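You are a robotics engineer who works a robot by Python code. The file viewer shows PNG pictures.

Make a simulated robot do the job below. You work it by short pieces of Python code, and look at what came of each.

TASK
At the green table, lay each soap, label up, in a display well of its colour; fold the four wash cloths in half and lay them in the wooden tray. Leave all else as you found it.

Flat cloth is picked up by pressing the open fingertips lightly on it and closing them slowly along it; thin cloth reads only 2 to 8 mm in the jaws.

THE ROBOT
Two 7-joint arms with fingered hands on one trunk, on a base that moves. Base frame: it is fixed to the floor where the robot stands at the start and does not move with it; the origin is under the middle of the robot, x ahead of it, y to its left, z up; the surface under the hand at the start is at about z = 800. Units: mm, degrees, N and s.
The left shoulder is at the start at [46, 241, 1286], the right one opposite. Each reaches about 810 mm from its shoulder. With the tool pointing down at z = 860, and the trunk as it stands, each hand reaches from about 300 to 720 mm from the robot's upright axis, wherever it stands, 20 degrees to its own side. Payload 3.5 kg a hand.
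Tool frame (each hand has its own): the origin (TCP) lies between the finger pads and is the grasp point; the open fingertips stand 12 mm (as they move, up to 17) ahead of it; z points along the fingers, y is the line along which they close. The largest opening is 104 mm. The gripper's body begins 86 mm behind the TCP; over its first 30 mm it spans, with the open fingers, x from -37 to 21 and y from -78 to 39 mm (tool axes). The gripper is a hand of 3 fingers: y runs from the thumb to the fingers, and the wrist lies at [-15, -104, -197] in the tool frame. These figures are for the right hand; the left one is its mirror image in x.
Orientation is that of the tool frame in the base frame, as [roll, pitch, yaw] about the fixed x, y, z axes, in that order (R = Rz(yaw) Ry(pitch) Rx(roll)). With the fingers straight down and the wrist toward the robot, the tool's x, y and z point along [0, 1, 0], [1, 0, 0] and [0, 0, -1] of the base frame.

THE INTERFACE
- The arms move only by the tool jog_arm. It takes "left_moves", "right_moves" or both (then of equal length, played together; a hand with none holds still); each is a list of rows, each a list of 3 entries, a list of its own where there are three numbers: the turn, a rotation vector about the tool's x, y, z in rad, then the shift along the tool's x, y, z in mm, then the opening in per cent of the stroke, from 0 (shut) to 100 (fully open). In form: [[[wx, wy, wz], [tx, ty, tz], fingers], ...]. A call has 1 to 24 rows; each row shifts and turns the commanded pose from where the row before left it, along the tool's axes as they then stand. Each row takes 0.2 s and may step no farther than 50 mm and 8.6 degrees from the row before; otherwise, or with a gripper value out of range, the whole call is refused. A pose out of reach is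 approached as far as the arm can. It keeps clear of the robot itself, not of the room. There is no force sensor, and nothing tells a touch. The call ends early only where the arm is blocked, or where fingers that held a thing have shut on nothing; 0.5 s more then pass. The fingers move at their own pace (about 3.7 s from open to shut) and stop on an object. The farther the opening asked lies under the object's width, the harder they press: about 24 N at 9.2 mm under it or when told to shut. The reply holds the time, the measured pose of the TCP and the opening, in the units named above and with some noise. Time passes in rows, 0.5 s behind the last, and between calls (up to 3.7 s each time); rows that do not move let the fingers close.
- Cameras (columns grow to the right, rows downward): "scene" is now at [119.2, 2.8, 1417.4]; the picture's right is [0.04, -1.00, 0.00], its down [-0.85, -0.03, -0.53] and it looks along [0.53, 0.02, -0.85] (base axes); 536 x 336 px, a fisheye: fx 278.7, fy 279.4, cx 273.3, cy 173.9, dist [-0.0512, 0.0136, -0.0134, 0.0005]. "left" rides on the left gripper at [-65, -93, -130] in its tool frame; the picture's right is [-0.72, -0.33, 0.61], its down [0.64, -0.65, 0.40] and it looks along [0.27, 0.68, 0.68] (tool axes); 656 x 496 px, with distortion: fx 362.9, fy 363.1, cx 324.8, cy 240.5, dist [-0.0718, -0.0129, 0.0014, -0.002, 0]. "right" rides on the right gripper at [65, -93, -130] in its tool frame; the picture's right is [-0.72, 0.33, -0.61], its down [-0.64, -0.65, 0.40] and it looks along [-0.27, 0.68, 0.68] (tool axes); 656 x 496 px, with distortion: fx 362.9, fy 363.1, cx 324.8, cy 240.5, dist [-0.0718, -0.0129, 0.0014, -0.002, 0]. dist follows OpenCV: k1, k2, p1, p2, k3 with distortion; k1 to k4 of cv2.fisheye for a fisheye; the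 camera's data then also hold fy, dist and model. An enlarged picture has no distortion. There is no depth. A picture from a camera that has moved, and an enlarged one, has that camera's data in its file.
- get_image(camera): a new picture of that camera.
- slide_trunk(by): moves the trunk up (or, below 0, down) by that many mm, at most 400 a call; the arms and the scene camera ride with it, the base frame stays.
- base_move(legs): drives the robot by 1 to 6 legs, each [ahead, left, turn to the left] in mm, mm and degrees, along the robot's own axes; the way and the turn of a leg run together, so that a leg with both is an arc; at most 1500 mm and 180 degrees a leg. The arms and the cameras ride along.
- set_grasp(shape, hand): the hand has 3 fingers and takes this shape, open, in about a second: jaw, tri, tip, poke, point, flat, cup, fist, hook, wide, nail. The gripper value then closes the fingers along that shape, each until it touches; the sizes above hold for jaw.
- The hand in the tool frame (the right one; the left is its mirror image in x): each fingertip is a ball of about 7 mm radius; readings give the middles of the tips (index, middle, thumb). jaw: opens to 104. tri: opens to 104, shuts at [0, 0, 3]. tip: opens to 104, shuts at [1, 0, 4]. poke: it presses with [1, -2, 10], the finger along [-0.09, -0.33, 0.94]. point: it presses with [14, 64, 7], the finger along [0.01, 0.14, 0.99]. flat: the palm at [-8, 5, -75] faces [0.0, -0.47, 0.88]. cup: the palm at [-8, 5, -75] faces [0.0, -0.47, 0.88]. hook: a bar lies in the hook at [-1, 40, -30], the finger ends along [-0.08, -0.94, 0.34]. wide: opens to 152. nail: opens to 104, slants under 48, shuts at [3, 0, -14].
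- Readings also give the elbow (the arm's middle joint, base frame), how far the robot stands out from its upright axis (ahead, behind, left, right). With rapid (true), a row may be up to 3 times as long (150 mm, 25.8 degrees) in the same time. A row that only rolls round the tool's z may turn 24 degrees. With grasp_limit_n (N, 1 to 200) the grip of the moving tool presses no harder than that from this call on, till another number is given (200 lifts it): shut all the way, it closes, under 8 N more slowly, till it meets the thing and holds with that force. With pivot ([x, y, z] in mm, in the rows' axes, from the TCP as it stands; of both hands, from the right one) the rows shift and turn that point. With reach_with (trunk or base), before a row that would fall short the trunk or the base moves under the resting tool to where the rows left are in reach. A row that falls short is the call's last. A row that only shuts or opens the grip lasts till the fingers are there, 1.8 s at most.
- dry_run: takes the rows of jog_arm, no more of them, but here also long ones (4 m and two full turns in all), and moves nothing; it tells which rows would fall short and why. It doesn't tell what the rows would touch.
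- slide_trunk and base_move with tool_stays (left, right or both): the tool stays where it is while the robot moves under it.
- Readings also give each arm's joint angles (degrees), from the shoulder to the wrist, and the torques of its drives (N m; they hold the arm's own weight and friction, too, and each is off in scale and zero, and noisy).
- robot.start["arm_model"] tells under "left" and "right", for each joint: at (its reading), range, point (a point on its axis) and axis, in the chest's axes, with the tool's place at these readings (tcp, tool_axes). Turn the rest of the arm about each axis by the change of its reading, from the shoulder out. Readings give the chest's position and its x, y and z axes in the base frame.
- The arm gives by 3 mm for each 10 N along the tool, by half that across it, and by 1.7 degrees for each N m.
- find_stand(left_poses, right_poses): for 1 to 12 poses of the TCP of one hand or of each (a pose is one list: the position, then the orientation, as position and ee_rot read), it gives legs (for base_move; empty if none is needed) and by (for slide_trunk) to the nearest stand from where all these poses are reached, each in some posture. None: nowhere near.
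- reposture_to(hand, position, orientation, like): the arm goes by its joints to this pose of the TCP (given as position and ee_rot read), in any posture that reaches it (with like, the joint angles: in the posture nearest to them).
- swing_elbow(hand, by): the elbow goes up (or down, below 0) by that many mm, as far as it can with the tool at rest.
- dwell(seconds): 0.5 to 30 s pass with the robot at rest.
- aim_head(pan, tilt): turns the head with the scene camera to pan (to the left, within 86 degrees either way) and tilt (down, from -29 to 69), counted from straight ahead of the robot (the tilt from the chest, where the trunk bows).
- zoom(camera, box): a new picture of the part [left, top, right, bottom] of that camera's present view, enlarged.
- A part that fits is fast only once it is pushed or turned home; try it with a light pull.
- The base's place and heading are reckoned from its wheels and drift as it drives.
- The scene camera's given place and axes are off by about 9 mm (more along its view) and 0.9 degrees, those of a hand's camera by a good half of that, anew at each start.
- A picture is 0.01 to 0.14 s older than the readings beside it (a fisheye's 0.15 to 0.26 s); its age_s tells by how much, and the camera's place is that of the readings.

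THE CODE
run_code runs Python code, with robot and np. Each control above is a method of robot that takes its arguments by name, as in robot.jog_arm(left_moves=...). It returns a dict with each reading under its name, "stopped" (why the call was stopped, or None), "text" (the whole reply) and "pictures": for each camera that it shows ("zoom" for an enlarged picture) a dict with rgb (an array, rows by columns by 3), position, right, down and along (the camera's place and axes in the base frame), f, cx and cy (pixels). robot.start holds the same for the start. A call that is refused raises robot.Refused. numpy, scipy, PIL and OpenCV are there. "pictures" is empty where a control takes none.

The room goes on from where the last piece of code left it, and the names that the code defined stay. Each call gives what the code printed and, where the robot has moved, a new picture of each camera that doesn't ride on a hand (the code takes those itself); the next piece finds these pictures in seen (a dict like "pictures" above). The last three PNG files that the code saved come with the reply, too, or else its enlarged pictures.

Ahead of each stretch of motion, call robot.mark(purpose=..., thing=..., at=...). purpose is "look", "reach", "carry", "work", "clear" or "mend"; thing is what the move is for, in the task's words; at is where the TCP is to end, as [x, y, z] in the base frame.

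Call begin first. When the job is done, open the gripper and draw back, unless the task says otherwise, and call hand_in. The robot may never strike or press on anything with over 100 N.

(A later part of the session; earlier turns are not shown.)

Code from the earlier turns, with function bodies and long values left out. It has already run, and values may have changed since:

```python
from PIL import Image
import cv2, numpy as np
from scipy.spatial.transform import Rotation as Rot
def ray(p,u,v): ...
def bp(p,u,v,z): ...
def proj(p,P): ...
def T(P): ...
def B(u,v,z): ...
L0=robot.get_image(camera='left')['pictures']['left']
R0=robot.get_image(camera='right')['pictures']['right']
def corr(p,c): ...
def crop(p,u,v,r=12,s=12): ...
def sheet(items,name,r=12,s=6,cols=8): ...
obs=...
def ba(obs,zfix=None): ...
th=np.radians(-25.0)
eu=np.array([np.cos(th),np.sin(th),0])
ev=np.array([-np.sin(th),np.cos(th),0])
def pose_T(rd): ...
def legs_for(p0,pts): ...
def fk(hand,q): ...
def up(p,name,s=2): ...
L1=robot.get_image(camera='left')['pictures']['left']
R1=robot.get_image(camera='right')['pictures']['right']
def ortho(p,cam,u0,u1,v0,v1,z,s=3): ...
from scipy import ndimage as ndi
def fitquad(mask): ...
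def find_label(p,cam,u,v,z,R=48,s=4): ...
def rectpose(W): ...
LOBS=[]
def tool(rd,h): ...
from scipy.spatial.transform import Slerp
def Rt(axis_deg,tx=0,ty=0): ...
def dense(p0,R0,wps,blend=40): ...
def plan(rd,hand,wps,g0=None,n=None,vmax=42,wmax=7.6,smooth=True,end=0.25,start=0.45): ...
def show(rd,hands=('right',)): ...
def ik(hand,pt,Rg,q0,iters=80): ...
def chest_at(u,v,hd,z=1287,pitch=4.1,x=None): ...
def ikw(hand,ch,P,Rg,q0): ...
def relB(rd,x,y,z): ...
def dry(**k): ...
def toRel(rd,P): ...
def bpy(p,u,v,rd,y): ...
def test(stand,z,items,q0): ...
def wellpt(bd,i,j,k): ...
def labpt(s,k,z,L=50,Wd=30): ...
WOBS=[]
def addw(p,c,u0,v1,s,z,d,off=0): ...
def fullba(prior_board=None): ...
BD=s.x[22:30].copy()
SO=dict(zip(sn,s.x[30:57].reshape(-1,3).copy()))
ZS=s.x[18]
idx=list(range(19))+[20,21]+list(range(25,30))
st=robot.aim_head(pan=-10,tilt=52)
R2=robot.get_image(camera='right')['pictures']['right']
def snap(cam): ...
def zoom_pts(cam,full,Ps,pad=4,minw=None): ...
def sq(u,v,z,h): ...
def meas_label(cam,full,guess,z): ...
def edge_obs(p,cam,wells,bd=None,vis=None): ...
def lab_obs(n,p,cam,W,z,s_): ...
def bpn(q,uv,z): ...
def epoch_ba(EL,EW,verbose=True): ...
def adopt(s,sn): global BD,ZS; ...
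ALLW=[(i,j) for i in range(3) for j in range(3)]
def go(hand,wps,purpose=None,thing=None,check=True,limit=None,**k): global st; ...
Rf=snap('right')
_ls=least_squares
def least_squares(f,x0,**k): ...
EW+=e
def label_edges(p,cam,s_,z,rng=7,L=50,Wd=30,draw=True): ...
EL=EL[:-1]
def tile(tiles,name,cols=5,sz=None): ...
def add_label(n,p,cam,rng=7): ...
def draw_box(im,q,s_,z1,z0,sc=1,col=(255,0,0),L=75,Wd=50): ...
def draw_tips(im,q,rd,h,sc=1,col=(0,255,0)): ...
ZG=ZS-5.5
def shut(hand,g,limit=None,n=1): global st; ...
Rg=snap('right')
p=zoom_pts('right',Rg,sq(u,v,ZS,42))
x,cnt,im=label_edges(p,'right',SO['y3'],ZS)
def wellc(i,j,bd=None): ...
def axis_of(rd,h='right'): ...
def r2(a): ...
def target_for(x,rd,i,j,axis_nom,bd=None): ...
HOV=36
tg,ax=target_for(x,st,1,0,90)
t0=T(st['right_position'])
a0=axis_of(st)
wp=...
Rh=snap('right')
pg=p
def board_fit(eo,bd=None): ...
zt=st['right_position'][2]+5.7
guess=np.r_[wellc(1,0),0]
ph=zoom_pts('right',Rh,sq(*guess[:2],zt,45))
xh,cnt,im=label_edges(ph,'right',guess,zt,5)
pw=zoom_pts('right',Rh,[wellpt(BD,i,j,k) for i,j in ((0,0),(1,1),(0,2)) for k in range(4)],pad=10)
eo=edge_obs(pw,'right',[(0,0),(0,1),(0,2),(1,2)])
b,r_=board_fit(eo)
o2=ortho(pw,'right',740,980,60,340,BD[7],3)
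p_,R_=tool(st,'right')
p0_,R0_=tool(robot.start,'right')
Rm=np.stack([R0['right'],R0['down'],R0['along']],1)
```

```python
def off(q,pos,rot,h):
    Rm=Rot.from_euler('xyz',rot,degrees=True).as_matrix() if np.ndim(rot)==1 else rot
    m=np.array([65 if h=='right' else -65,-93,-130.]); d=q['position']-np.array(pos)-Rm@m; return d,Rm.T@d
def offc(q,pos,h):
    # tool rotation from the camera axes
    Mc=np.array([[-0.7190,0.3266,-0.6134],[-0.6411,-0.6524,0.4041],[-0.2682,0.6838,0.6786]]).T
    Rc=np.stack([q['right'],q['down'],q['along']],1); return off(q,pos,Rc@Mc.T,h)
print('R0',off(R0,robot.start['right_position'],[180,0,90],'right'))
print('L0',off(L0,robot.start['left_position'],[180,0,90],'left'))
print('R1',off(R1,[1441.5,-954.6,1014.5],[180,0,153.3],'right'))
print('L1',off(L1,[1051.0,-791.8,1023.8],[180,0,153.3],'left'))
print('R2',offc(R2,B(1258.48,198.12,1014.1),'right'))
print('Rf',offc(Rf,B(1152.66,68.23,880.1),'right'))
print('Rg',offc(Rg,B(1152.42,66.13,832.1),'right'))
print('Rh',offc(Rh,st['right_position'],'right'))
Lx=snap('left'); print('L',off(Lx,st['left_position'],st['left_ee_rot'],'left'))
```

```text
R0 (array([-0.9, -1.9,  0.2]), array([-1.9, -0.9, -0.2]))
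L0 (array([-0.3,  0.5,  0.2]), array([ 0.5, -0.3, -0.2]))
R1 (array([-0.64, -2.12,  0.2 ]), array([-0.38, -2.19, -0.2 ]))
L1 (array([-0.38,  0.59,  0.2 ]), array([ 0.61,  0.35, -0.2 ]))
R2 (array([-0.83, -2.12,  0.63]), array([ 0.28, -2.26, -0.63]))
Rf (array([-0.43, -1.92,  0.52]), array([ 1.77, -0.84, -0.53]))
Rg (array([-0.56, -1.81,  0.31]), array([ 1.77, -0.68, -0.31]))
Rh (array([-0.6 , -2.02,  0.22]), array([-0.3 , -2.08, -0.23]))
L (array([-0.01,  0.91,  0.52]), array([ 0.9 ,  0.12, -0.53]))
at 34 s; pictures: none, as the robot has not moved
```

```python
BO={'right':np.array([-0.65,-2.0,0.3]),'left':np.array([-0.3,0.6,0.25]),'scene':np.zeros(3)}
def fix(p,cam):
    if not p.get('fixed'): p['position']=np.array(p['position'],float)-BO[cam]; p['fixed']=True
    return p
for c,p,d in obs: fix(p,c)
for o in LOBS: fix(o[1],o[2])
for o in WOBS: fix(o[0],o[1])
for o in EL: fix(o[1],o[2])
for o in EW+eo: fix(o[0],o[1])
for p in (Rg,pg,Rh,ph,pw,Rf,R2): fix(p,'right')
def snap(cam): return fix(robot.get_image(camera=cam)['pictures'][cam],cam)
_zp=zoom_pts
def zoom_pts(cam,full,Ps,pad=4):
    p=_zp(cam,full,Ps,pad); return None if p is None else fix(p,cam)
EW+=eo
s0,sn0=fullba(); print(s0.x[:18].reshape(3,6)); print(s0.x[18:22],s0.x[22:30],np.std(s0.fun))
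Cov=np.linalg.inv(s0.jac.T@s0.jac); PRI_x=s0.x[idx].copy(); PRI_C=Cov[np.ix_(idx,idx)]*4
s,sn=epoch_ba(EL,EW); adopt(s,sn); print({k:v.round(1).tolist() for k,v in SO.items()})
xg,cnt,_=label_edges(pg,'right',SO['y3'],ZS); print(xg,cnt)
zt=st['right_position'][2]+(ZS-832.1)
xh,cnt,im=label_edges(ph,'right',np.r_[wellc(1,0),0],zt,5); print(xh,cnt,wellc(1,0))
b,r_=board_fit(eo); print(b[:3]-BD[:3],r_, wellc(1,0,b))
```

```text
[[ -3.25   0.45  25.73   0.5   -0.32   0.01]
 [  2.17  -0.17 -17.92   0.16  -0.25   0.49]
 [  1.89   2.92  -0.38   0.32  -0.06  -0.21]]
[839.39 819.03  49.6   29.9 ] [908.67 204.26  -0.42 108.08  83.91  80.09  54.15 829.86] 0.5726855107104586
[[ -4.42  -5.36  17.42   0.67  -0.49  -0.16]
 [ -3.32  -2.85 -21.55  -0.04  -0.47   0.35]
 [  8.07   1.04  -1.56   0.57  -0.13  -0.16]] 
zs,L,W [840.63  50.41  30.35] sd 1.5004567741595025 board [905.7  210.54  -0.5  110.04  85.32  81.41  55.12 831.34] rms 0.51207140622392
{'y1': [1199.4, 667.4, -67.9], 'p1': [1312.9, 609.2, -53.1], 'y2': [1178.8, 511.6, -58.8], 'p2': [1289.4, 463.7, -87.8], 'b1': [1259.8, 354.1, 32.0], 'b2': [1303.9, 239.8, -55.0], 'p3': [1167.8, 232.9, 79.6], 'b3': [1255.8, 67.3, -0.4], 'y3': [1153.5, 68.0, 77.0]}
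[1154.06   67.88   76.49   50.     30.32] [2, 0, 3, 4]
[906.74 120.9   -0.28  50.    30.51] [4, 0, 3, 4] [904.95 125.22]
[-0.07  0.33  0.08] [ 0.16  0.1  -0.16  0.04 -0.05 -0.05 -0.02  0.07 -0.06  0.09  0.14 -0.3 ] [905.   125.55]
at 34 s; pictures: none, as the robot has not moved
```

```python
tg,ax=target_for(xh,st,1,0,90,b); print(tg,ax)
DZ=ZS-832.1   # label above TCP
go('right',[(B(*tg,BD[7]+3+30-DZ),Rt(ax),0,14)],check=False); show(st)
def view_place(i,j,DZ,name='a.png',wells=None,draw=True):
    Rh=snap('right'); zt=st['right_position'][2]+DZ; c=wellc(i,j)
    ph=zoom_pts('right',Rh,sq(*c,zt,48)+sq(*c,BD[7],48)); xh,cnt,im=label_edges(ph,'right',np.r_[c,BD[2]],zt,5,draw=False)
    eo=[]
    if wells:
        pw=zoom_pts('right',Rh,[wellpt(BD,a,b_,k) for a,b_ in wells for k in range(4)],pad=10)
        if pw is not None: eo=edge_obs(pw,'right',wells)
    b,r_=board_fit(eo) if len(eo)>=3 else (BD.copy(),[])
    im=cv2.resize(ph['rgb'],None,fx=1.7,fy=1.7,interpolation=cv2.INTER_CUBIC); q=corr(ph,'right'); draw_box(im,q,xh,zt,zt-30,1.7)
    cv2.polylines(im,[((proj(q,[wellpt(b,i,j,k) for k in range(4)])+.5)*1.7-.5).round().astype(np.int32)],True,(0,255,0),1); Image.fromarray(im).save(name)
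    print('soap',xh,cnt,'well',wellc(i,j,b),'board shift',b[:3]-BD[:3],len(eo),np.round(np.abs(r_).max(),2) if len(r_) else None,'soap-well',xh[:2]-wellc(i,j,b),round(xh[2]-b[2],2))
    return xh,b,eo
xh,b,eo=view_place(1,0,DZ,wells=[(0,0),(0,1),(0,2)])
```

```text
[903.18 127.39] 90.04806907277971
1 rows; err [-0.09 -0.45  0.29] 0.38
right T [903.28 126.94 856.1 ] axis 90.3 z [0.002, -0.005, -1.0] w 45.8 q [49.2, -2.1, -85.9, 83.5, 8.1, -92.6, 93.5] elbow [1197.34   25.18 1075.  ] tips [[6.1, 29.7, 3.9], [-11.5, 29.9, 4.0], [0.1, -31.6, 3.6]]
t 35.1 stopped None base [1046.34 -265.03  100.4 ] chest [1042.81 -241.85 1287.1 ] pitch 4.1
soap [904.99 125.1   -0.15  50.    30.48] [4, 0, 3, 4] well [904.59 127.43] board shift [-0.65  2.21  0.19] 12 1.35 soap-well [ 0.4  -2.33] 0.17
at 35 s; pictures: scene, a.png
```

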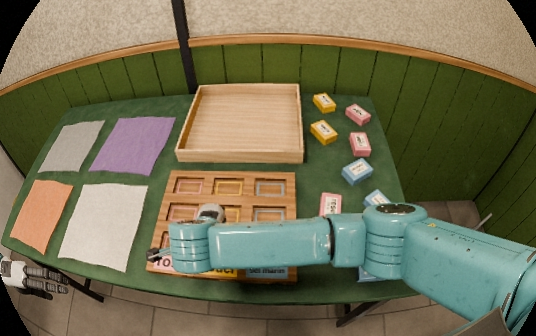

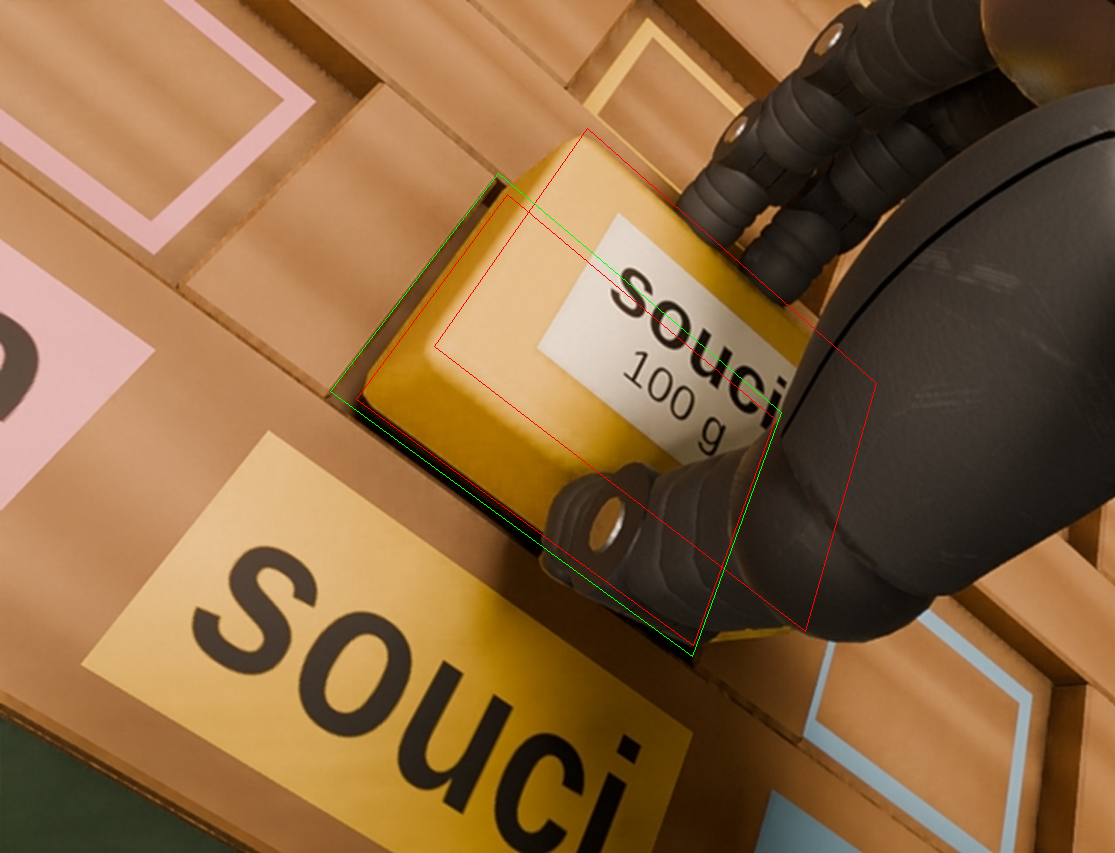

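```python
t0=T(st['right_position'])
go('right',[(B(t0[0]-0.3,t0[1]+1.2,843.0),Rt(90.05),0,8)],check=False); show(st)
xh,b,eo=view_place(1,0,DZ,name='b.png',wells=[(0,0),(0,1)])
robot.mark(purpose='clear',thing='yellow soap',at=st['right_position'])
shut('right',62); show(st)
xh,b,eo=view_place(1,0,DZ,wells=[(0,0),(0,1)])
```

```text
2 rows; err [-0.54 -0.11 -0.1 ] 0.45
right T [902.55 127.81 842.9 ] axis 89.7 z [0.002, -0.005, -1.0] w 45.8 q [48.2, -2.7, -86.3, 80.7, 7.1, -90.6, 94.1] elbow [1194.98   20.77 1072.  ] tips [[6.1, 29.7, 3.9], [-11.5, 29.9, 4.0], [0.1, -31.6, 3.6]]
t 35.8 stopped None base [1046.38 -265.12  100.4 ] chest [1042.85 -241.94 1287.1 ] pitch 4.1
soap [904.33 125.89  -0.63  50.    30.48] [4, 0, 3, 4] well [905.38 125.37] board shift [0.29 0.15 0.09] 8 0.21 soap-well [-1.05  0.51] -0.21
right T [902.57 128.7  843.  ] axis 89.8 z [0.001, -0.002, -1.0] w 64.0 q [48.3, -2.7, -86.2, 80.6, 7.1, -90.5, 94.0] elbow [1194.98   20.77 1072.  ] tips [[6.0, 38.9, 4.0], [-11.0, 39.7, 4.0], [0.4, -39.9, 3.0]]
t 37.0 stopped None base [1046.38 -265.12  100.4 ] chest [1042.94 -242.12 1287.2 ] pitch 4.1
soap [904.24 126.26  -0.36  50.    30.17] [4, 0, 3, 4] well [905.06 125.93] board shift [0.01 0.71 0.07] 8 0.07 soap-well [-0.82  0.34] 0.08
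at 37 s; pictures: scene, b.png, a.png
```

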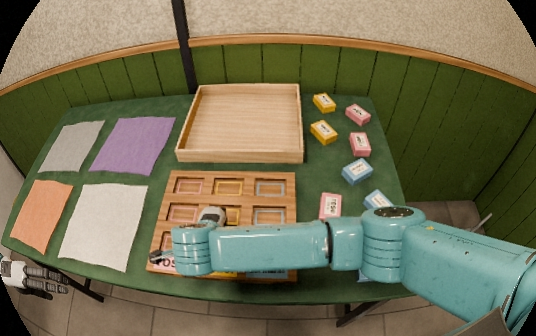

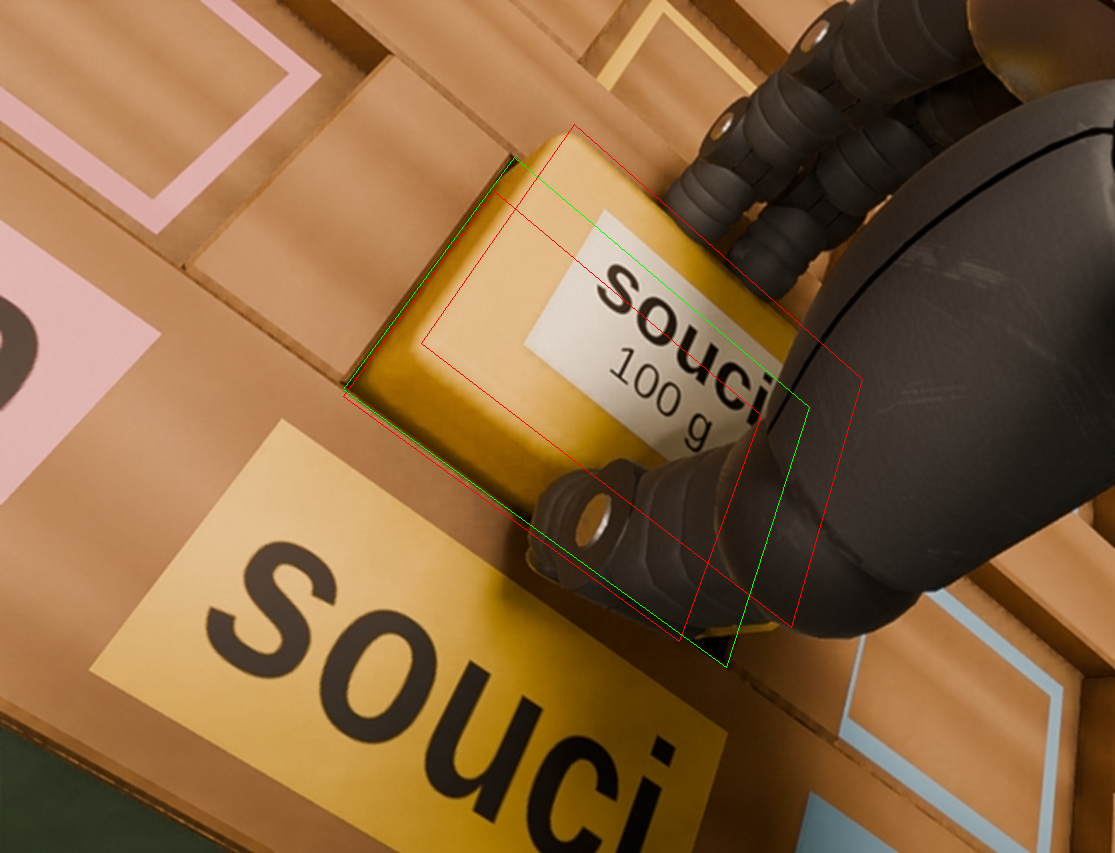

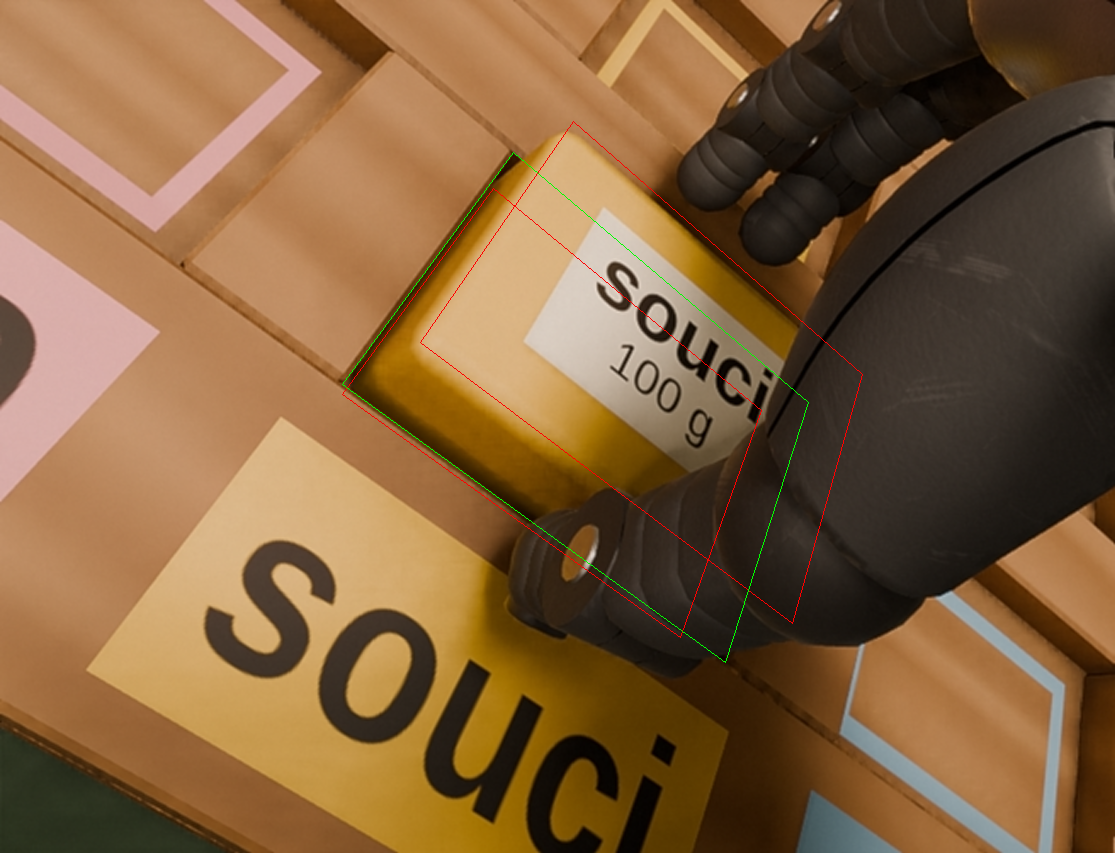

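```python
EW+=eo
ZG=ZS-6
def pick(n,axis_nom,along,thing,grel,zc=895,mid=None):
    u,v,a=SO[n]; ax=a+(0 if along else 90); ax+=180*round((axis_nom-ax)/180); g=100 if along else 72
    t0=T(st['right_position']); a0=axis_of(st); c=np.array([u,v])+r2(ax)@[0,-1.0]*0   # centre
    d=c-t0[:2]; L=np.linalg.norm(d); d/=L; da=ax-a0
    wp=[(B(*t0[:2],t0[2]+26),Rt(a0),grel,26),(B(*(t0[:2]+d*min(45,L*.25)),zc),Rt(a0+da*.18),g)]
    if mid is not None: wp.append(mid)
    wp+=[(B(*(c-d*min(35,L*.2)),zc-5),Rt(ax-da*.08),g),(B(*c,ZG+30),Rt(ax),g,32),(B(*c,ZG),Rt(ax),g,20)]
    if not go('right',wp,'reach',thing): return None
    shut('right',0,limit=12); show(st)
    Rg=snap('right'); p=zoom_pts('right',Rg,sq(u,v,ZS,45)); x,cnt,im=label_edges(p,'right',SO[n],ZS,6); print('label',x,cnt,x[:3]-SO[n])
    Image.fromarray(np.hstack([Rg['rgb'],cv2.resize(im,(496,496))])).save('a.png')
    return x
x=pick('p3',80,True,'pink soap',62)
```

```text
12 rows; err [ 0.61 -0.68 -0.23] 0.28
right T [1168.24  232.39  833.9 ] axis 79.8 z [-0.002, 0.006, -1.0] w 79.4 q [45.3, 40.0, -76.3, 101.5, 12.3, -76.0, 90.3] elbow [1414.16   19.25 1102.  ] tips [[6.5, 49.6, 5.9], [-10.8, 47.0, 4.2], [1.3, -39.7, 3.3]]
t 41.5 stopped None base [1046.38 -265.12  100.4 ] chest [1042.9  -242.03 1286.5 ] pitch 4.1
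label [1168.04  236.47   78.42   50.45   30.33] [7, 4, 6, 3] [ 0.27  3.54 -1.22]
at 41 s; pictures: scene, a.png
```

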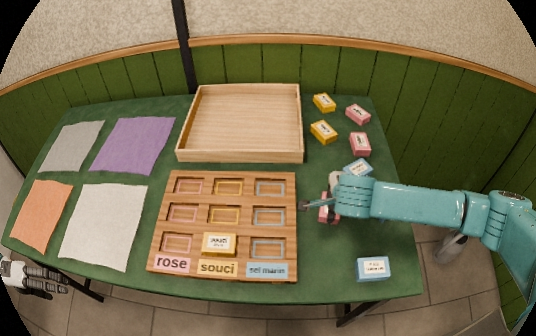

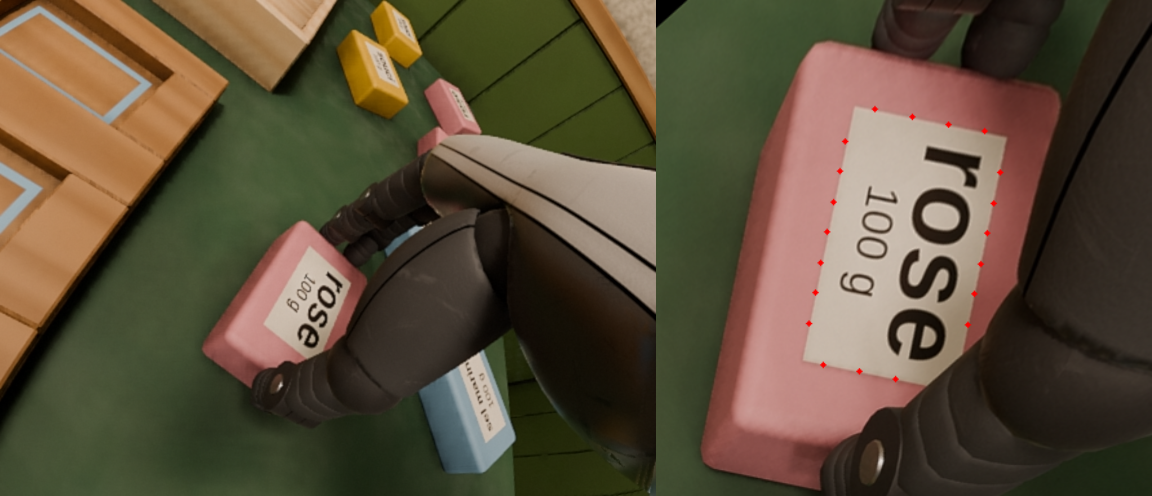

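```python
def carry(x,i,j,axis_nom,thing,wells,zc=897,mid=None):
    global DZ
    DZ=ZS-st['right_position'][2]
    tg,ax=target_for(x,st,i,j,axis_nom); t0=T(st['right_position']); a0=axis_of(st); da=ax-a0
    d=tg-t0[:2]; L=np.linalg.norm(d); d/=L; zr=BD[7]+4+30-DZ
    wp=[(B(*t0[:2],t0[2]+30),Rt(a0),0,24),(B(*(t0[:2]+d*min(50,L*.25)),zc),Rt(a0+da*.15),0)]
    if mid is not None: wp.append(mid)
    wp+=[(B(*(tg-d*min(35,L*.2)),zc),Rt(ax-da*.08),0),(B(*tg,zr+16),Rt(ax),0,28),(B(*tg,zr),Rt(ax),0,16)]
    if not go('right',wp,'carry',thing): return None
    show(st); return view_place(i,j,DZ,wells=wells)
xh,b,eo=carry(x,0,0,180,'pink soap',[(0,0),(0,1)])
up(snap('right'),'b.png',1)
```

```text
18 rows; err [-0.57  0.76 -0.41] 0.31
right T [798.03 127.62 858.2 ] axis -179.4 z [-0.002, -0.001, -1.0] w 77.4 q [63.9, -8.8, -91.3, 53.4, 76.6, -39.9, -21.4] elbow [1156.15   56.72 1138.  ] tips [[5.6, 47.1, 6.1], [-10.6, 45.8, 4.1], [-0.1, -42.3, 3.5]]
t 45.4 stopped None base [1046.38 -265.12  100.4 ] chest [1042.81 -242.07 1287.4 ] pitch 4.1
soap [796.58 127.4    0.43  49.14  31.11] [4, 3, 1, 2] well [794.94 126.88] board shift [0.01 0.71 0.01] 3 3.43 soap-well [1.64 0.52] 0.92
at 45 s; pictures: scene, a.png, b.png
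```

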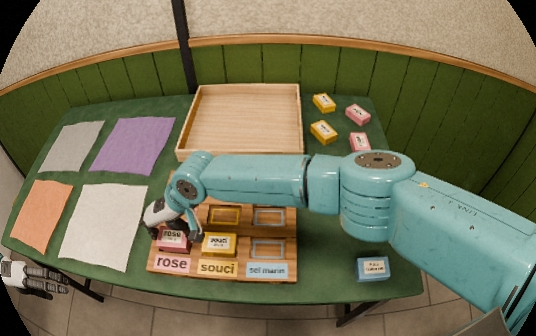

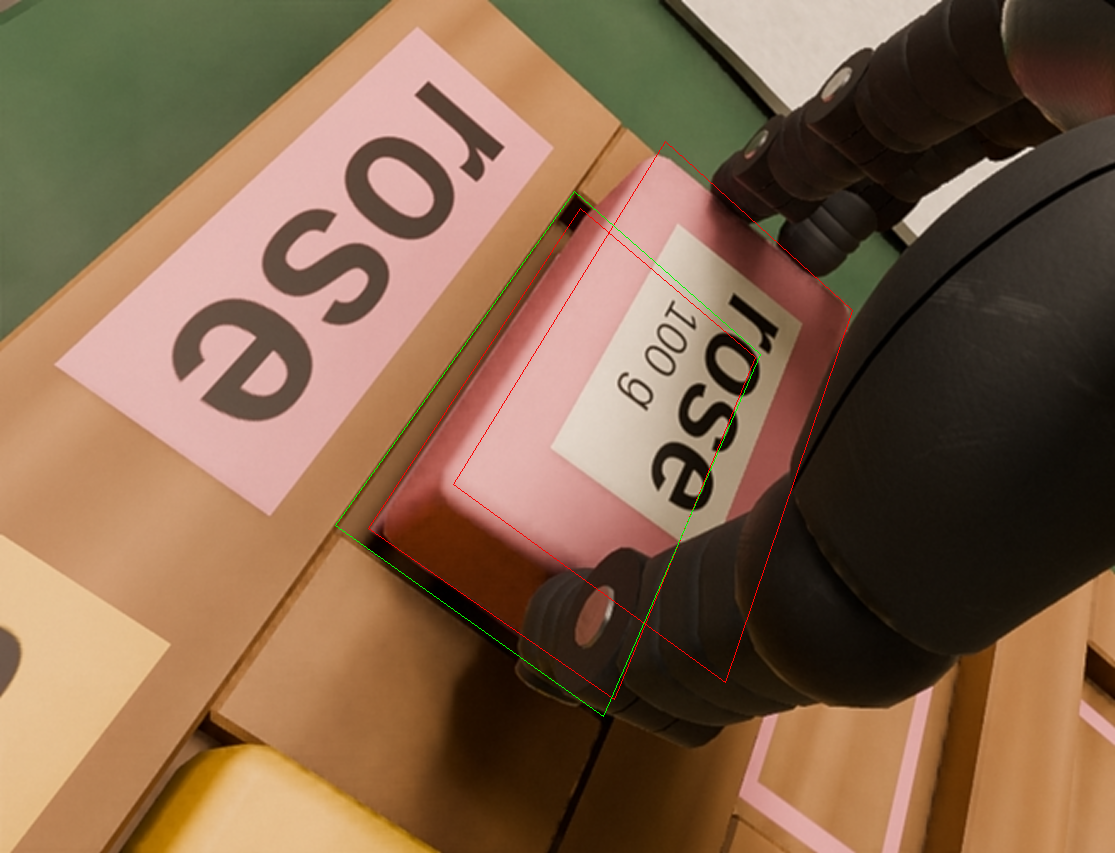

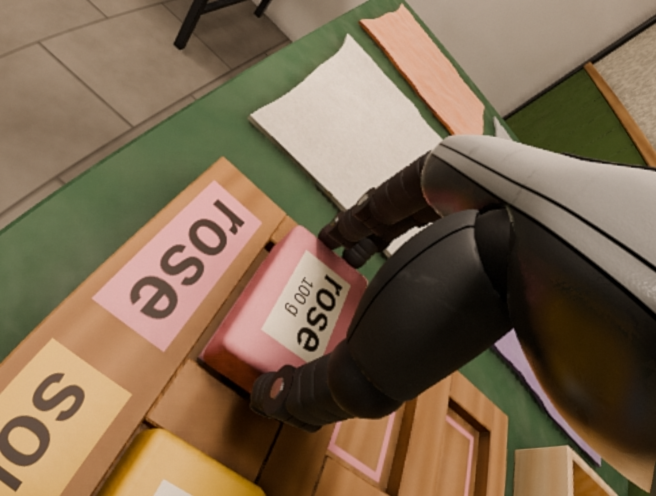

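```python
ZF=BD[7]-11.2
def lower(du,dv,da,grel,i,j,wells,thing,dz=0.4):
    t0=T(st['right_position']); a0=axis_of(st); zf=ZF+30-DZ+dz
    wp=[(B(t0[0]+du,t0[1]+dv,t0[2]-1.5),Rt(a0+da),0,4),(B(t0[0]+du,t0[1]+dv,zf),Rt(a0+da),0,7)] if np.hypot(du,dv)>1.2 else [(B(t0[0]+du,t0[1]+dv,zf),Rt(a0+da),0,8)]
    go('right',wp,check=False,start=1,end=0.6,smooth=False); show(st)
    view_place(i,j,DZ,name='b.png',wells=wells)
def release(grel,i,j,wells,thing):
    robot.mark(purpose='clear',thing=thing,at=st['right_position'])
    shut('right',grel); show(st)
    return view_place(i,j,ZF+30-st['right_position'][2],wells=wells)
lower(-0.6,-0.5,-0.6,84,0,0,None,'pink soap')
```

```text
2 rows; err [-1.04  0.1   4.29] 0.3
right T [796.45 126.77 848.1 ] axis -179.8 z [-0.002, 0.003, -1.0] w 77.1 q [62.5, -10.1, -91.1, 50.4, 76.7, -39.0, -23.2] elbow [1150.17   50.62 1133.  ] tips [[5.6, 47.1, 6.1], [-10.6, 45.8, 4.1], [-0.1, -42.3, 3.5]]
t 46.3 stopped None base [1046.38 -265.12  100.4 ] chest [1043.54 -242.94 1287.6 ] pitch 4.1
soap [795.01 126.78   1.45  48.63  32.45] [3, 1, 2, 2] well [794.92 126.19] board shift [0. 0. 0.] 0 None soap-well [0.09 0.59] 1.95
at 46 s; pictures: scene, b.png
```

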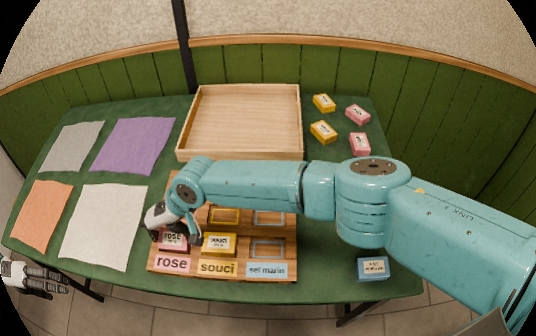

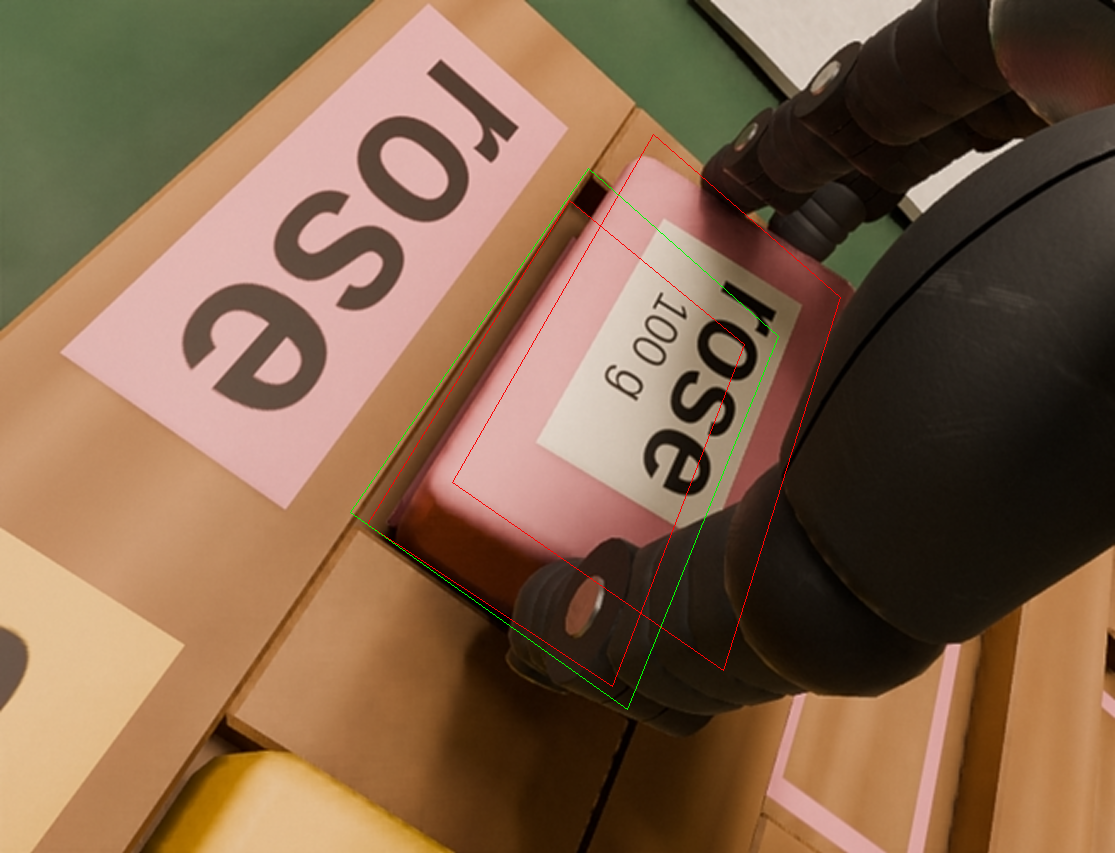

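```python
def soapR(x): return Rot.from_euler('z',np.degrees(th)+x[3],degrees=True).as_matrix()@Rot.from_euler('xy',x[4:6],degrees=True).as_matrix()
def soapP(x,loc): return B(x[0],x[1],x[2])+np.atleast_2d(loc)@soapR(x).T
def label6(p,cam,x0,L=50.35,Wd=30.3,rngs=(5,2.5,1.5),zsd=3.):
    q=corr(p,cam); img=cv2.GaussianBlur(p['rgb'].astype(np.float32),(0,0),0.8); H,Wi=img.shape[:2]; x0=np.array(x0,float); x=x0.copy()
    C=np.array([[-L/2,Wd/2,0],[L/2,Wd/2,0],[L/2,-Wd/2,0],[-L/2,-Wd/2,0]])
    for rr in rngs:
        pts=[]; Wc=soapP(x,C); c=Wc.mean(0); nz=soapR(x)[:,2]
        for k in range(4):
            a,b=Wc[k],Wc[(k+1)%4]; d=(b-a)/np.linalg.norm(b-a); n=np.cross(nz,d); n=n*np.sign(n@(a-c))
            for t in np.linspace(.08,.92,14 if k%2==0 else 9):
                ts=t+np.linspace(-.02,.02,5); es=np.arange(-rr-1.5,rr+1.51,.1)
                P=a+ts[:,None,None]*(b-a)+es[None,:,None]*n
                uv=proj(q,P.reshape(-1,3)).reshape(len(ts),len(es),2).astype(np.float32)
                if uv.min()<2 or uv[...,0].max()>Wi-3 or uv[...,1].max()>H-3: continue
                pr=cv2.remap(img,uv[...,0],uv[...,1],cv2.INTER_LINEAR).mean(0); ch=pr/(pr.sum(1,keepdims=True)+1); br=pr.sum(1)
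                gr=np.linalg.norm(ndi.gaussian_filter1d(ch,2.5,order=1,axis=0),axis=1); gr[ndi.minimum_filter1d(br,17)<0.6*ndi.maximum_filter1d(br,17)]=0; gr[:10]=0; gr[-10:]=0
                m=int(np.argmax(gr)); ci,co=ch[max(m-8,0)],ch[min(m+8,len(es)-1)]; lab=np.array([.37,.333,.297])
                if gr[m]<=0 or np.linalg.norm(ci-co)<0.022 or np.linalg.norm(ci-lab)>np.linalg.norm(co-lab) or np.linalg.norm(ci-lab)>.06 or br[m]<170: continue
                w=np.clip(gr[max(m-6,0):m+7]-gr[m]*.5,0,None); e=(w@es[max(m-6,0):m+7])/w.sum()
                D=a+t*(b-a)+e*n-q['position']; pts.append((k,D/np.linalg.norm(D),proj(q,D+q['position'])[0]))
        K=np.array([t[0] for t in pts]); Ds=np.array([t[1] for t in pts])
        def res(d):
            xx=x+d; Wc=soapP(xx,C)-q['position']; N=np.cross(Wc,np.roll(Wc,-1,0)); N/=np.linalg.norm(N,axis=1,keepdims=True)
            return np.r_[(N[K]*Ds).sum(1)*np.linalg.norm(Wc.mean(0)),(xx-x0)/np.array([20,20,zsd,10,10,10])*.08]
        f=_ls(res,np.zeros(6),loss='cauchy',f_scale=.8 if rr>3 else .15); x=x+f.x
    ok=np.abs(f.fun[:-6])<.3
    return x,[int((ok&(K==k)).sum()) for k in range(4)],[t[2] for t,o in zip(pts,ok) if o]
BOX=np.array([[sx*37.6,sy*25.1,z] for z in (0,-30) for sx,sy in ((-1,1),(1,1),(1,-1),(-1,-1))])
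def view_place(i,j,DZ,name='a.png',wells=None,x0=None):
    global ph
    Rh=snap('right'); zt=st['right_position'][2]+DZ; c=wellc(i,j)
    ph=zoom_pts('right',Rh,sq(*c,zt,50)+sq(*c,BD[7],50)); x6,cnt,pp=label6(ph,'right',np.r_[c,zt,BD[2],0,0] if x0 is None else x0)
    eo=[]
    if wells:
        pw=zoom_pts('right',Rh,[wellpt(BD,a,b_,k) for a,b_ in wells for k in range(4)],pad=10)
        if pw is not None: eo=edge_obs(pw,'right',wells)
    b,r_=board_fit(eo) if len(eo)>=4 else (BD.copy(),[])
    sc=1.7; im=cv2.resize(ph['rgb'],None,fx=sc,fy=sc,interpolation=cv2.INTER_CUBIC); q=corr(ph,'right')
    def px(P): return ((proj(q,P)+.5)*sc-.5).round().astype(np.int32)
    Wb=soapP(x6,BOX); cv2.polylines(im,[px(Wb[:4]),px(Wb[4:])],True,(255,0,0),1)
    for t in pp: cv2.circle(im,tuple(int(round((v+.5)*sc-.5)) for v in t),2,(0,0,255),-1)
    cv2.polylines(im,[px([wellpt(b,i,j,k) for k in range(4)])],True,(0,255,0),1); Image.fromarray(im).save(name)
    bc=T(Wb[4:].mean(0))
    print('soap6',x6,cnt,'well',wellc(i,j,b),'board shift',b[:3]-BD[:3],len(eo),'\n bottom-well',bc[:2]-wellc(i,j,b),'dyaw',round(x6[3]-b[2],2),'bottom z',Wb[4:,2].round(1))
    return x6,b,eo
x6,b,eo=view_place(0,0,DZ)
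print(label6(pg,'right',[1154,68,ZS,77,0,0])[:2])
```

```text
soap6 [794.47 126.04 855.38  -0.38  13.75   0.07] [8, 7, 14, 2] well [794.92 126.19] board shift [0. 0. 0.] 0 
 bottom-well [-0.43  6.98] dyaw 0.13 bottom z [832.2 832.2 820.2 820.3]
(array([1154.92,   67.55,  841.95,   76.52,   -0.78,    0.09]), [4, 0, 7, 9])
at 46 s; pictures: a.png
```

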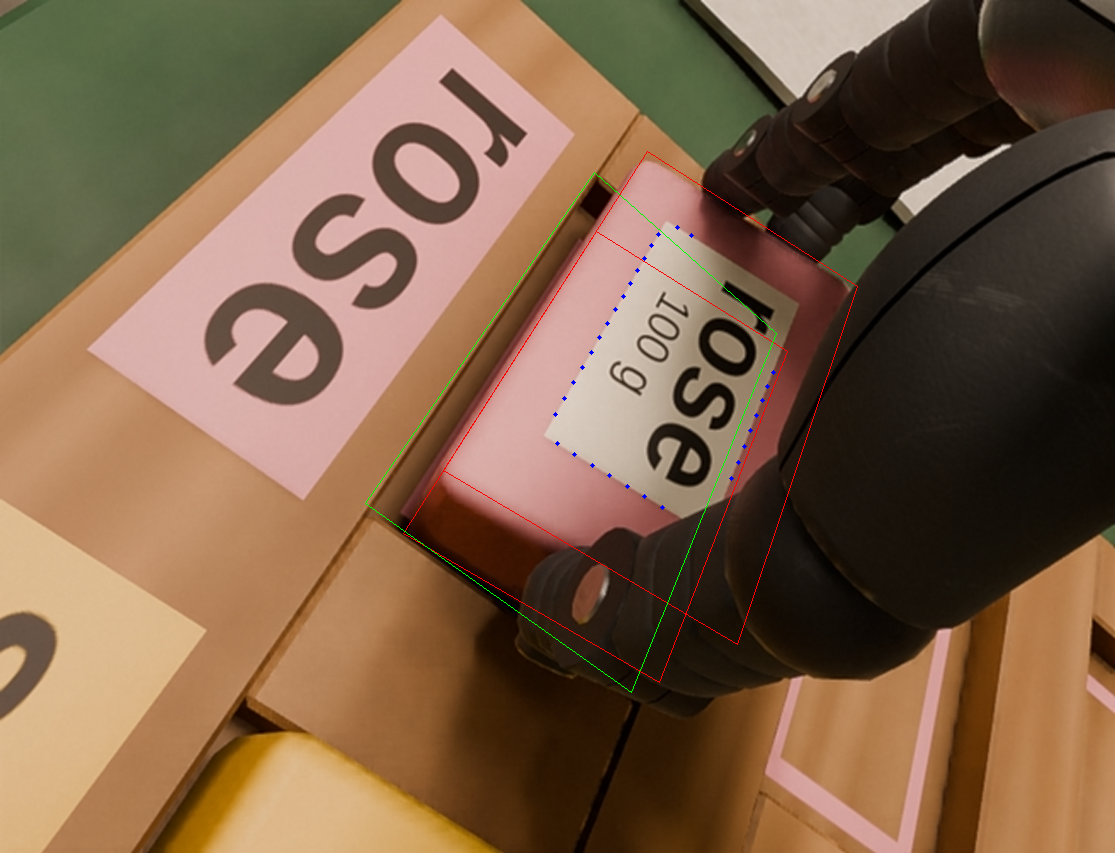

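```python
def tcp_for(x6,rd,goal6):
    p,Rm=tool(rd,'right'); Rs=soapR(x6); Ps=B(*x6[:3]); D=soapR(goal6)@Rs.T
    return B(*goal6[:3])+D@(p-Ps), D@Rm
c=wellc(0,0)+[0.2,0]
P1,R1_=tcp_for(x6,st,np.r_[x6[:2],x6[2]+8,x6[3],x6[4]*.8,0])
P2,R2_=tcp_for(x6,st,np.r_[c,x6[2]+8,BD[2],0,0])
print(T(P1),T(P2))
go('right',[(P1,R1_,0,8),(P2,R2_,0,8)],'mend','pink soap',start=1,end=.6,smooth=False,wmax=6); show(st)
x6,b,eo=view_place(0,0,DZ)
```

```text
[796.45 126.42 856.07] [797.09 125.17 856.13]
4 rows; err [ 1.   -0.28 -4.13] 0.39
right T [798.11 125.34 852.  ] axis 180.0 z [-0.104, -0.219, -0.97] w 76.8 q [61.3, -18.5, -78.7, 26.9, 94.4, -50.9, -46.1] elbow [1112.04   30.64 1140.  ] tips [[5.6, 47.1, 6.1], [-10.6, 45.8, 4.1], [-0.1, -42.3, 3.5]]
t 47.5 stopped None base [1046.38 -265.12  100.4 ] chest [1042.76 -241.98 1287.3 ] pitch 4.1
soap6 [795.62 126.48 857.69  -0.61   4.41  -0.75] [12, 8, 14, 5] well [794.92 126.19] board shift [0. 0. 0.] 0 
 bottom-well [1.12 2.59] dyaw -0.11 bottom z [829.2 830.2 826.3 825.4]
at 47 s; pictures: scene, a.png
```

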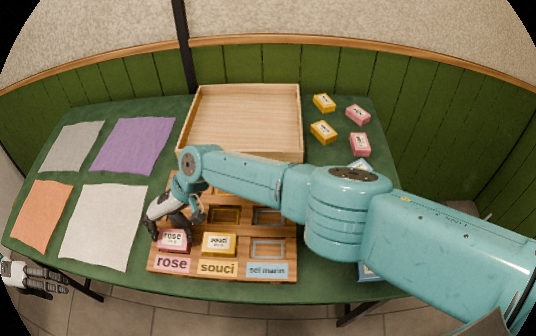

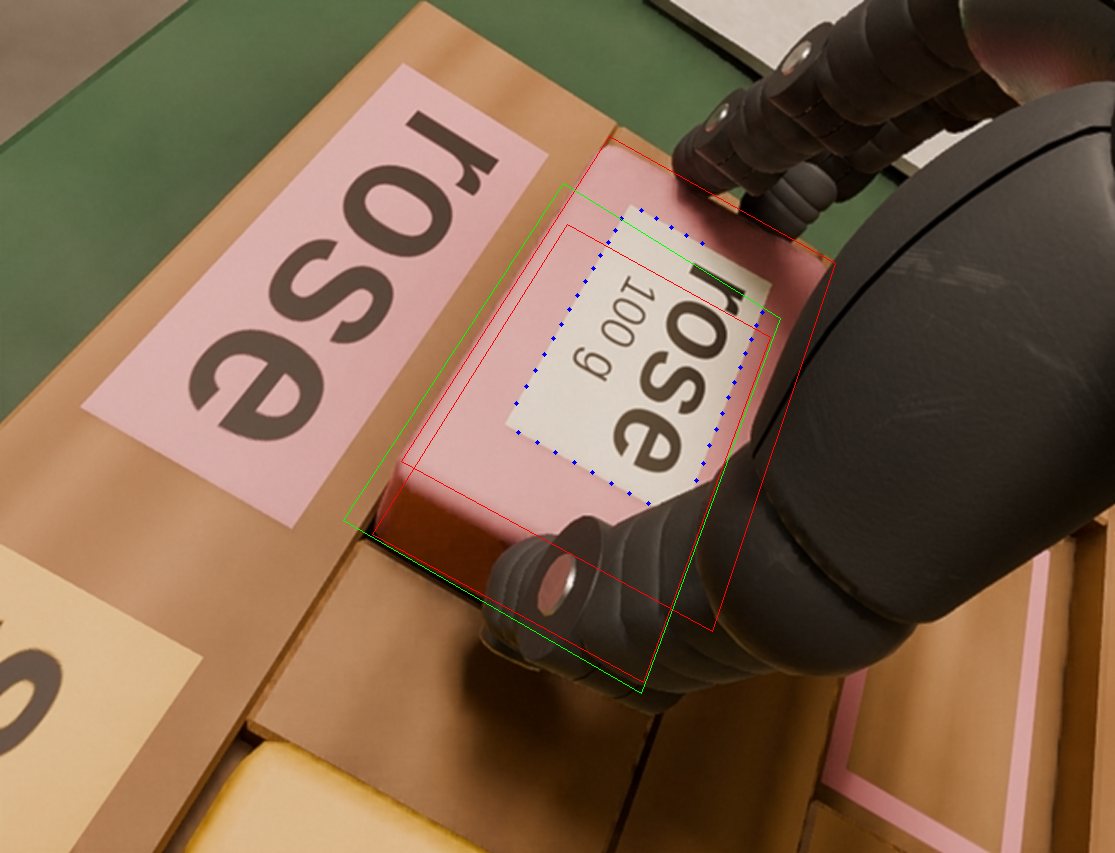

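```python
p_,R_=tool(st,'right')
go('right',[(p_+[0,0,-6.0],R_,0,4)],'carry','pink soap',check=False,start=1,end=1); show(st)
robot.mark(purpose='clear',thing='pink soap',at=st['right_position'])
shut('right',86); show(st)
x6,b,eo=view_place(0,0,ZF+30-st['right_position'][2])
```

```text
2 rows; err [0.9 0.2 0.4] 0.1
right T [798.84 125.9  846.4 ] axis 180.0 z [-0.103, -0.217, -0.971] w 76.8 q [60.9, -19.9, -78.0, 23.6, 94.9, -50.9, -48.6] elbow [1106.12   26.77 1141.  ] tips [[5.6, 47.1, 6.1], [-10.6, 45.8, 4.1], [0.1, -40.8, 2.7]]
t 48.2 stopped None base [1046.38 -265.12  100.4 ] chest [1042.81 -242.07 1287.3 ] pitch 4.1
right T [798.43 125.6  845.7 ] axis 180.0 z [-0.103, -0.217, -0.971] w 90.2 q [60.9, -20.5, -77.7, 22.5, 95.1, -50.9, -49.4] elbow [1103.4    25.51 1142.  ] tips [[6.3, 54.8, 3.5], [-11.4, 52.0, 4.3], [-0.1, -52.7, 3.2]]
t 49.7 stopped None base [1046.38 -265.12  100.4 ] chest [1042.94 -242.12 1287.3 ] pitch 4.1
soap6 [796.3  128.61 849.58  -0.46   0.49   0.37] [9, 7, 14, 9] well [794.92 126.19] board shift [0. 0. 0.] 0 
 bottom-well [1.19 2.68] dyaw 0.04 bottom z [820.  819.6 819.1 819.6]
at 50 s; pictures: scene, a.png
```

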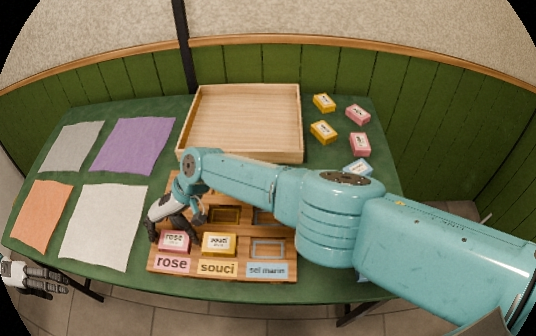

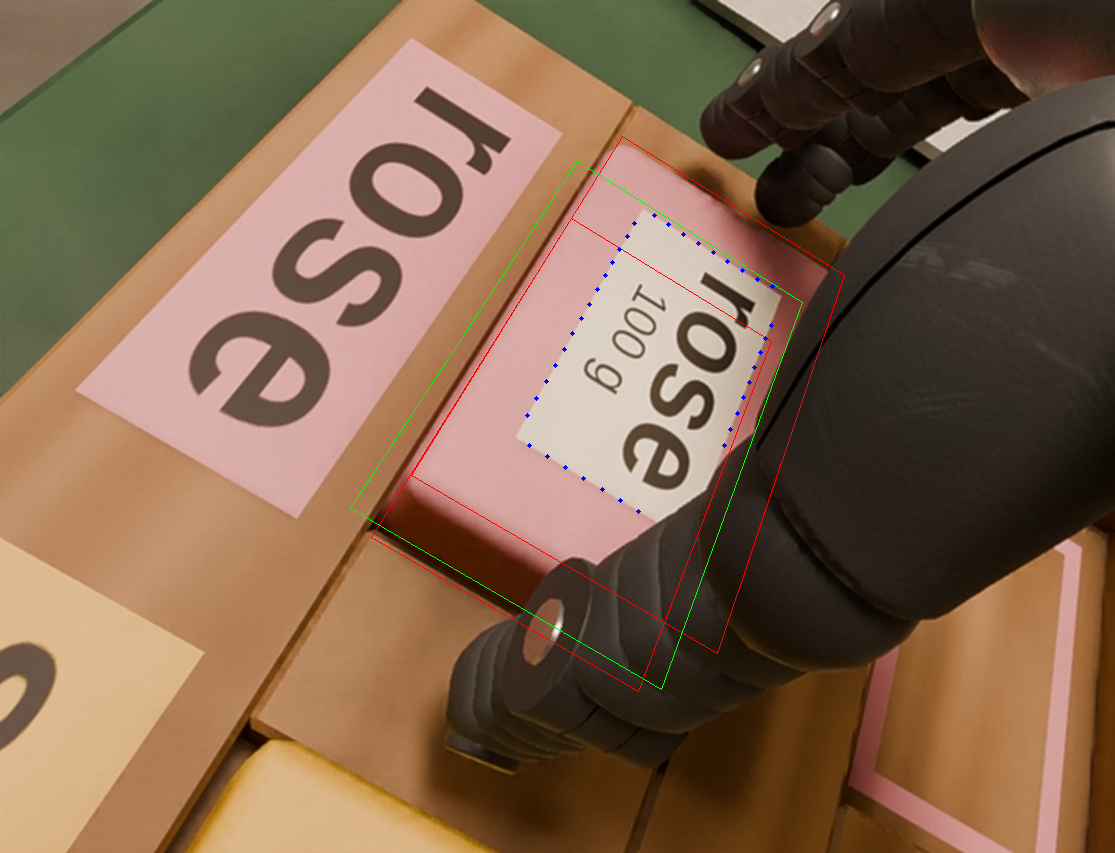

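```python
def pick(n,axis_nom,along,thing,grel,zc=895,mid=None):
    u,v,a=SO[n]; ax=a+(0 if along else 90); ax+=180*round((axis_nom-ax)/180); g=96 if along else 72
    t0=T(st['right_position']); a0=axis_of(st); Rn=tool(st,'right')[1]; c=np.array([u,v])+r2(ax)@[0,-1.5]*0+r2(ax+90)@[1.0,0]
    d=c-t0[:2]; L=np.linalg.norm(d); d/=L; da=ax-a0
    wp=[(B(*t0[:2],t0[2]+26),Rn,grel,26),(B(*(t0[:2]+d*min(45,L*.25)),zc),Slerp([0,1],Rot.from_matrix([Rn,Rt(ax)]))(0.25).as_matrix(),g)]
    if mid is not None: wp.append(mid)
    wp+=[(B(*(c-d*min(35,L*.2)),zc-5),Rt(ax-da*.08),g),(B(*c,ZG+30),Rt(ax),g,32),(B(*c,ZG),Rt(ax),g,20)]
    if not go('right',wp,'reach',thing): return None
    shut('right',0,limit=14); show(st)
    Rg=snap('right'); p=zoom_pts('right',Rg,sq(u,v,ZS,45)); x6,cnt,pp=label6(p,'right',np.r_[u,v,ZS,a,0,0],rngs=(7,2.5,1.5)); print('label',x6,cnt,x6[[0,1,3]]-SO[n])
    up(Rg,'a.png',1)
    return x6
def scene_board(wells):
    Sf=snap('scene'); eo=[]
    for i in range(3):
        w=[x for x in wells if x[0]==i]
        if w: p=zoom_pts('scene',Sf,[wellpt(BD,i,j,k) for _,j in w for k in range(4)],pad=6); eo+=edge_obs(p,'scene',w)
    b,r_=board_fit(eo); print('scene board shift',b[:3]-BD[:3],len(eo),np.abs(r_).max().round(2)); return b,eo
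x6=pick('b3',180,True,'blue soap',86)
b,eo=scene_board([(0,1),(0,2),(1,1),(1,2),(2,0),(2,1),(2,2)])
```

```text
16 rows; err [0.27 0.03 1.27] 0.33
right T [1254.99   66.95  839.3 ] axis 179.5 z [0.008, 0.0, -1.0] w 67.2 q [52.2, 73.9, -95.0, 112.9, 95.9, -27.0, -59.4] elbow [1537.62  -46.75 1210.  ] tips [[5.7, 41.2, 4.8], [-11.0, 41.8, 3.8], [-0.1, -38.2, 2.9]]
t 55.4 stopped None base [1046.29 -265.16  100.4 ] chest [1042.43 -242.69 1287.4 ] pitch 4.1
label [1256.14   67.82  841.5    -0.45   -0.04    0.12] [10, 4, 14, 9] [ 0.36  0.54 -0.05]
scene board shift [-0.8   0.63  0.09] 22 0.12
at 55 s; pictures: scene, a.png
```

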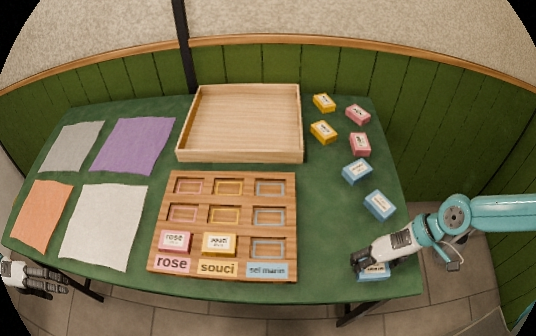

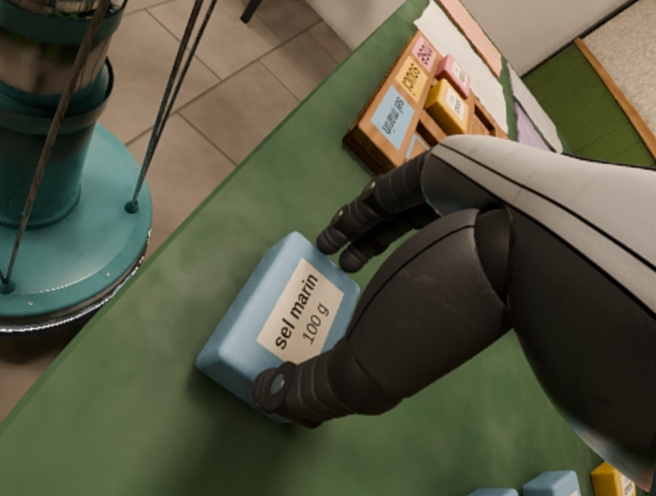

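```python
zr=fix(robot.zoom(camera='right',box=[300,205,400,285])['pictures']['zoom'],'right'); zl=fix(robot.zoom(camera='left',box=[250,195,350,275])['pictures']['zoom'],'left')
ims=[]
for p,h in ((zr,'right'),(zl,'left')):
    im=np.clip((p['rgb']/255.)**0.6*255,0,255).astype(np.uint8).copy(); draw_tips(im,corr(p,h),st,h,1); draw_tips(im,p,st,h,1,(0,128,255)); ims.append(im[:496,:656])
    p_,R_=tool(st,h); print(h,proj(corr(p,h),[p_+R_@np.array(t) for t in st[h+'_fingertips'][:2]]),p['f'])
Image.fromarray(np.hstack(ims)).save('a.png')
```

```text
right [[124.11 287.71]
 [266.46 397.02]] 2265.4
left [[438.8  247.84]
 [326.17 350.91]] 2269.2
at 55 s; pictures: a.png
```

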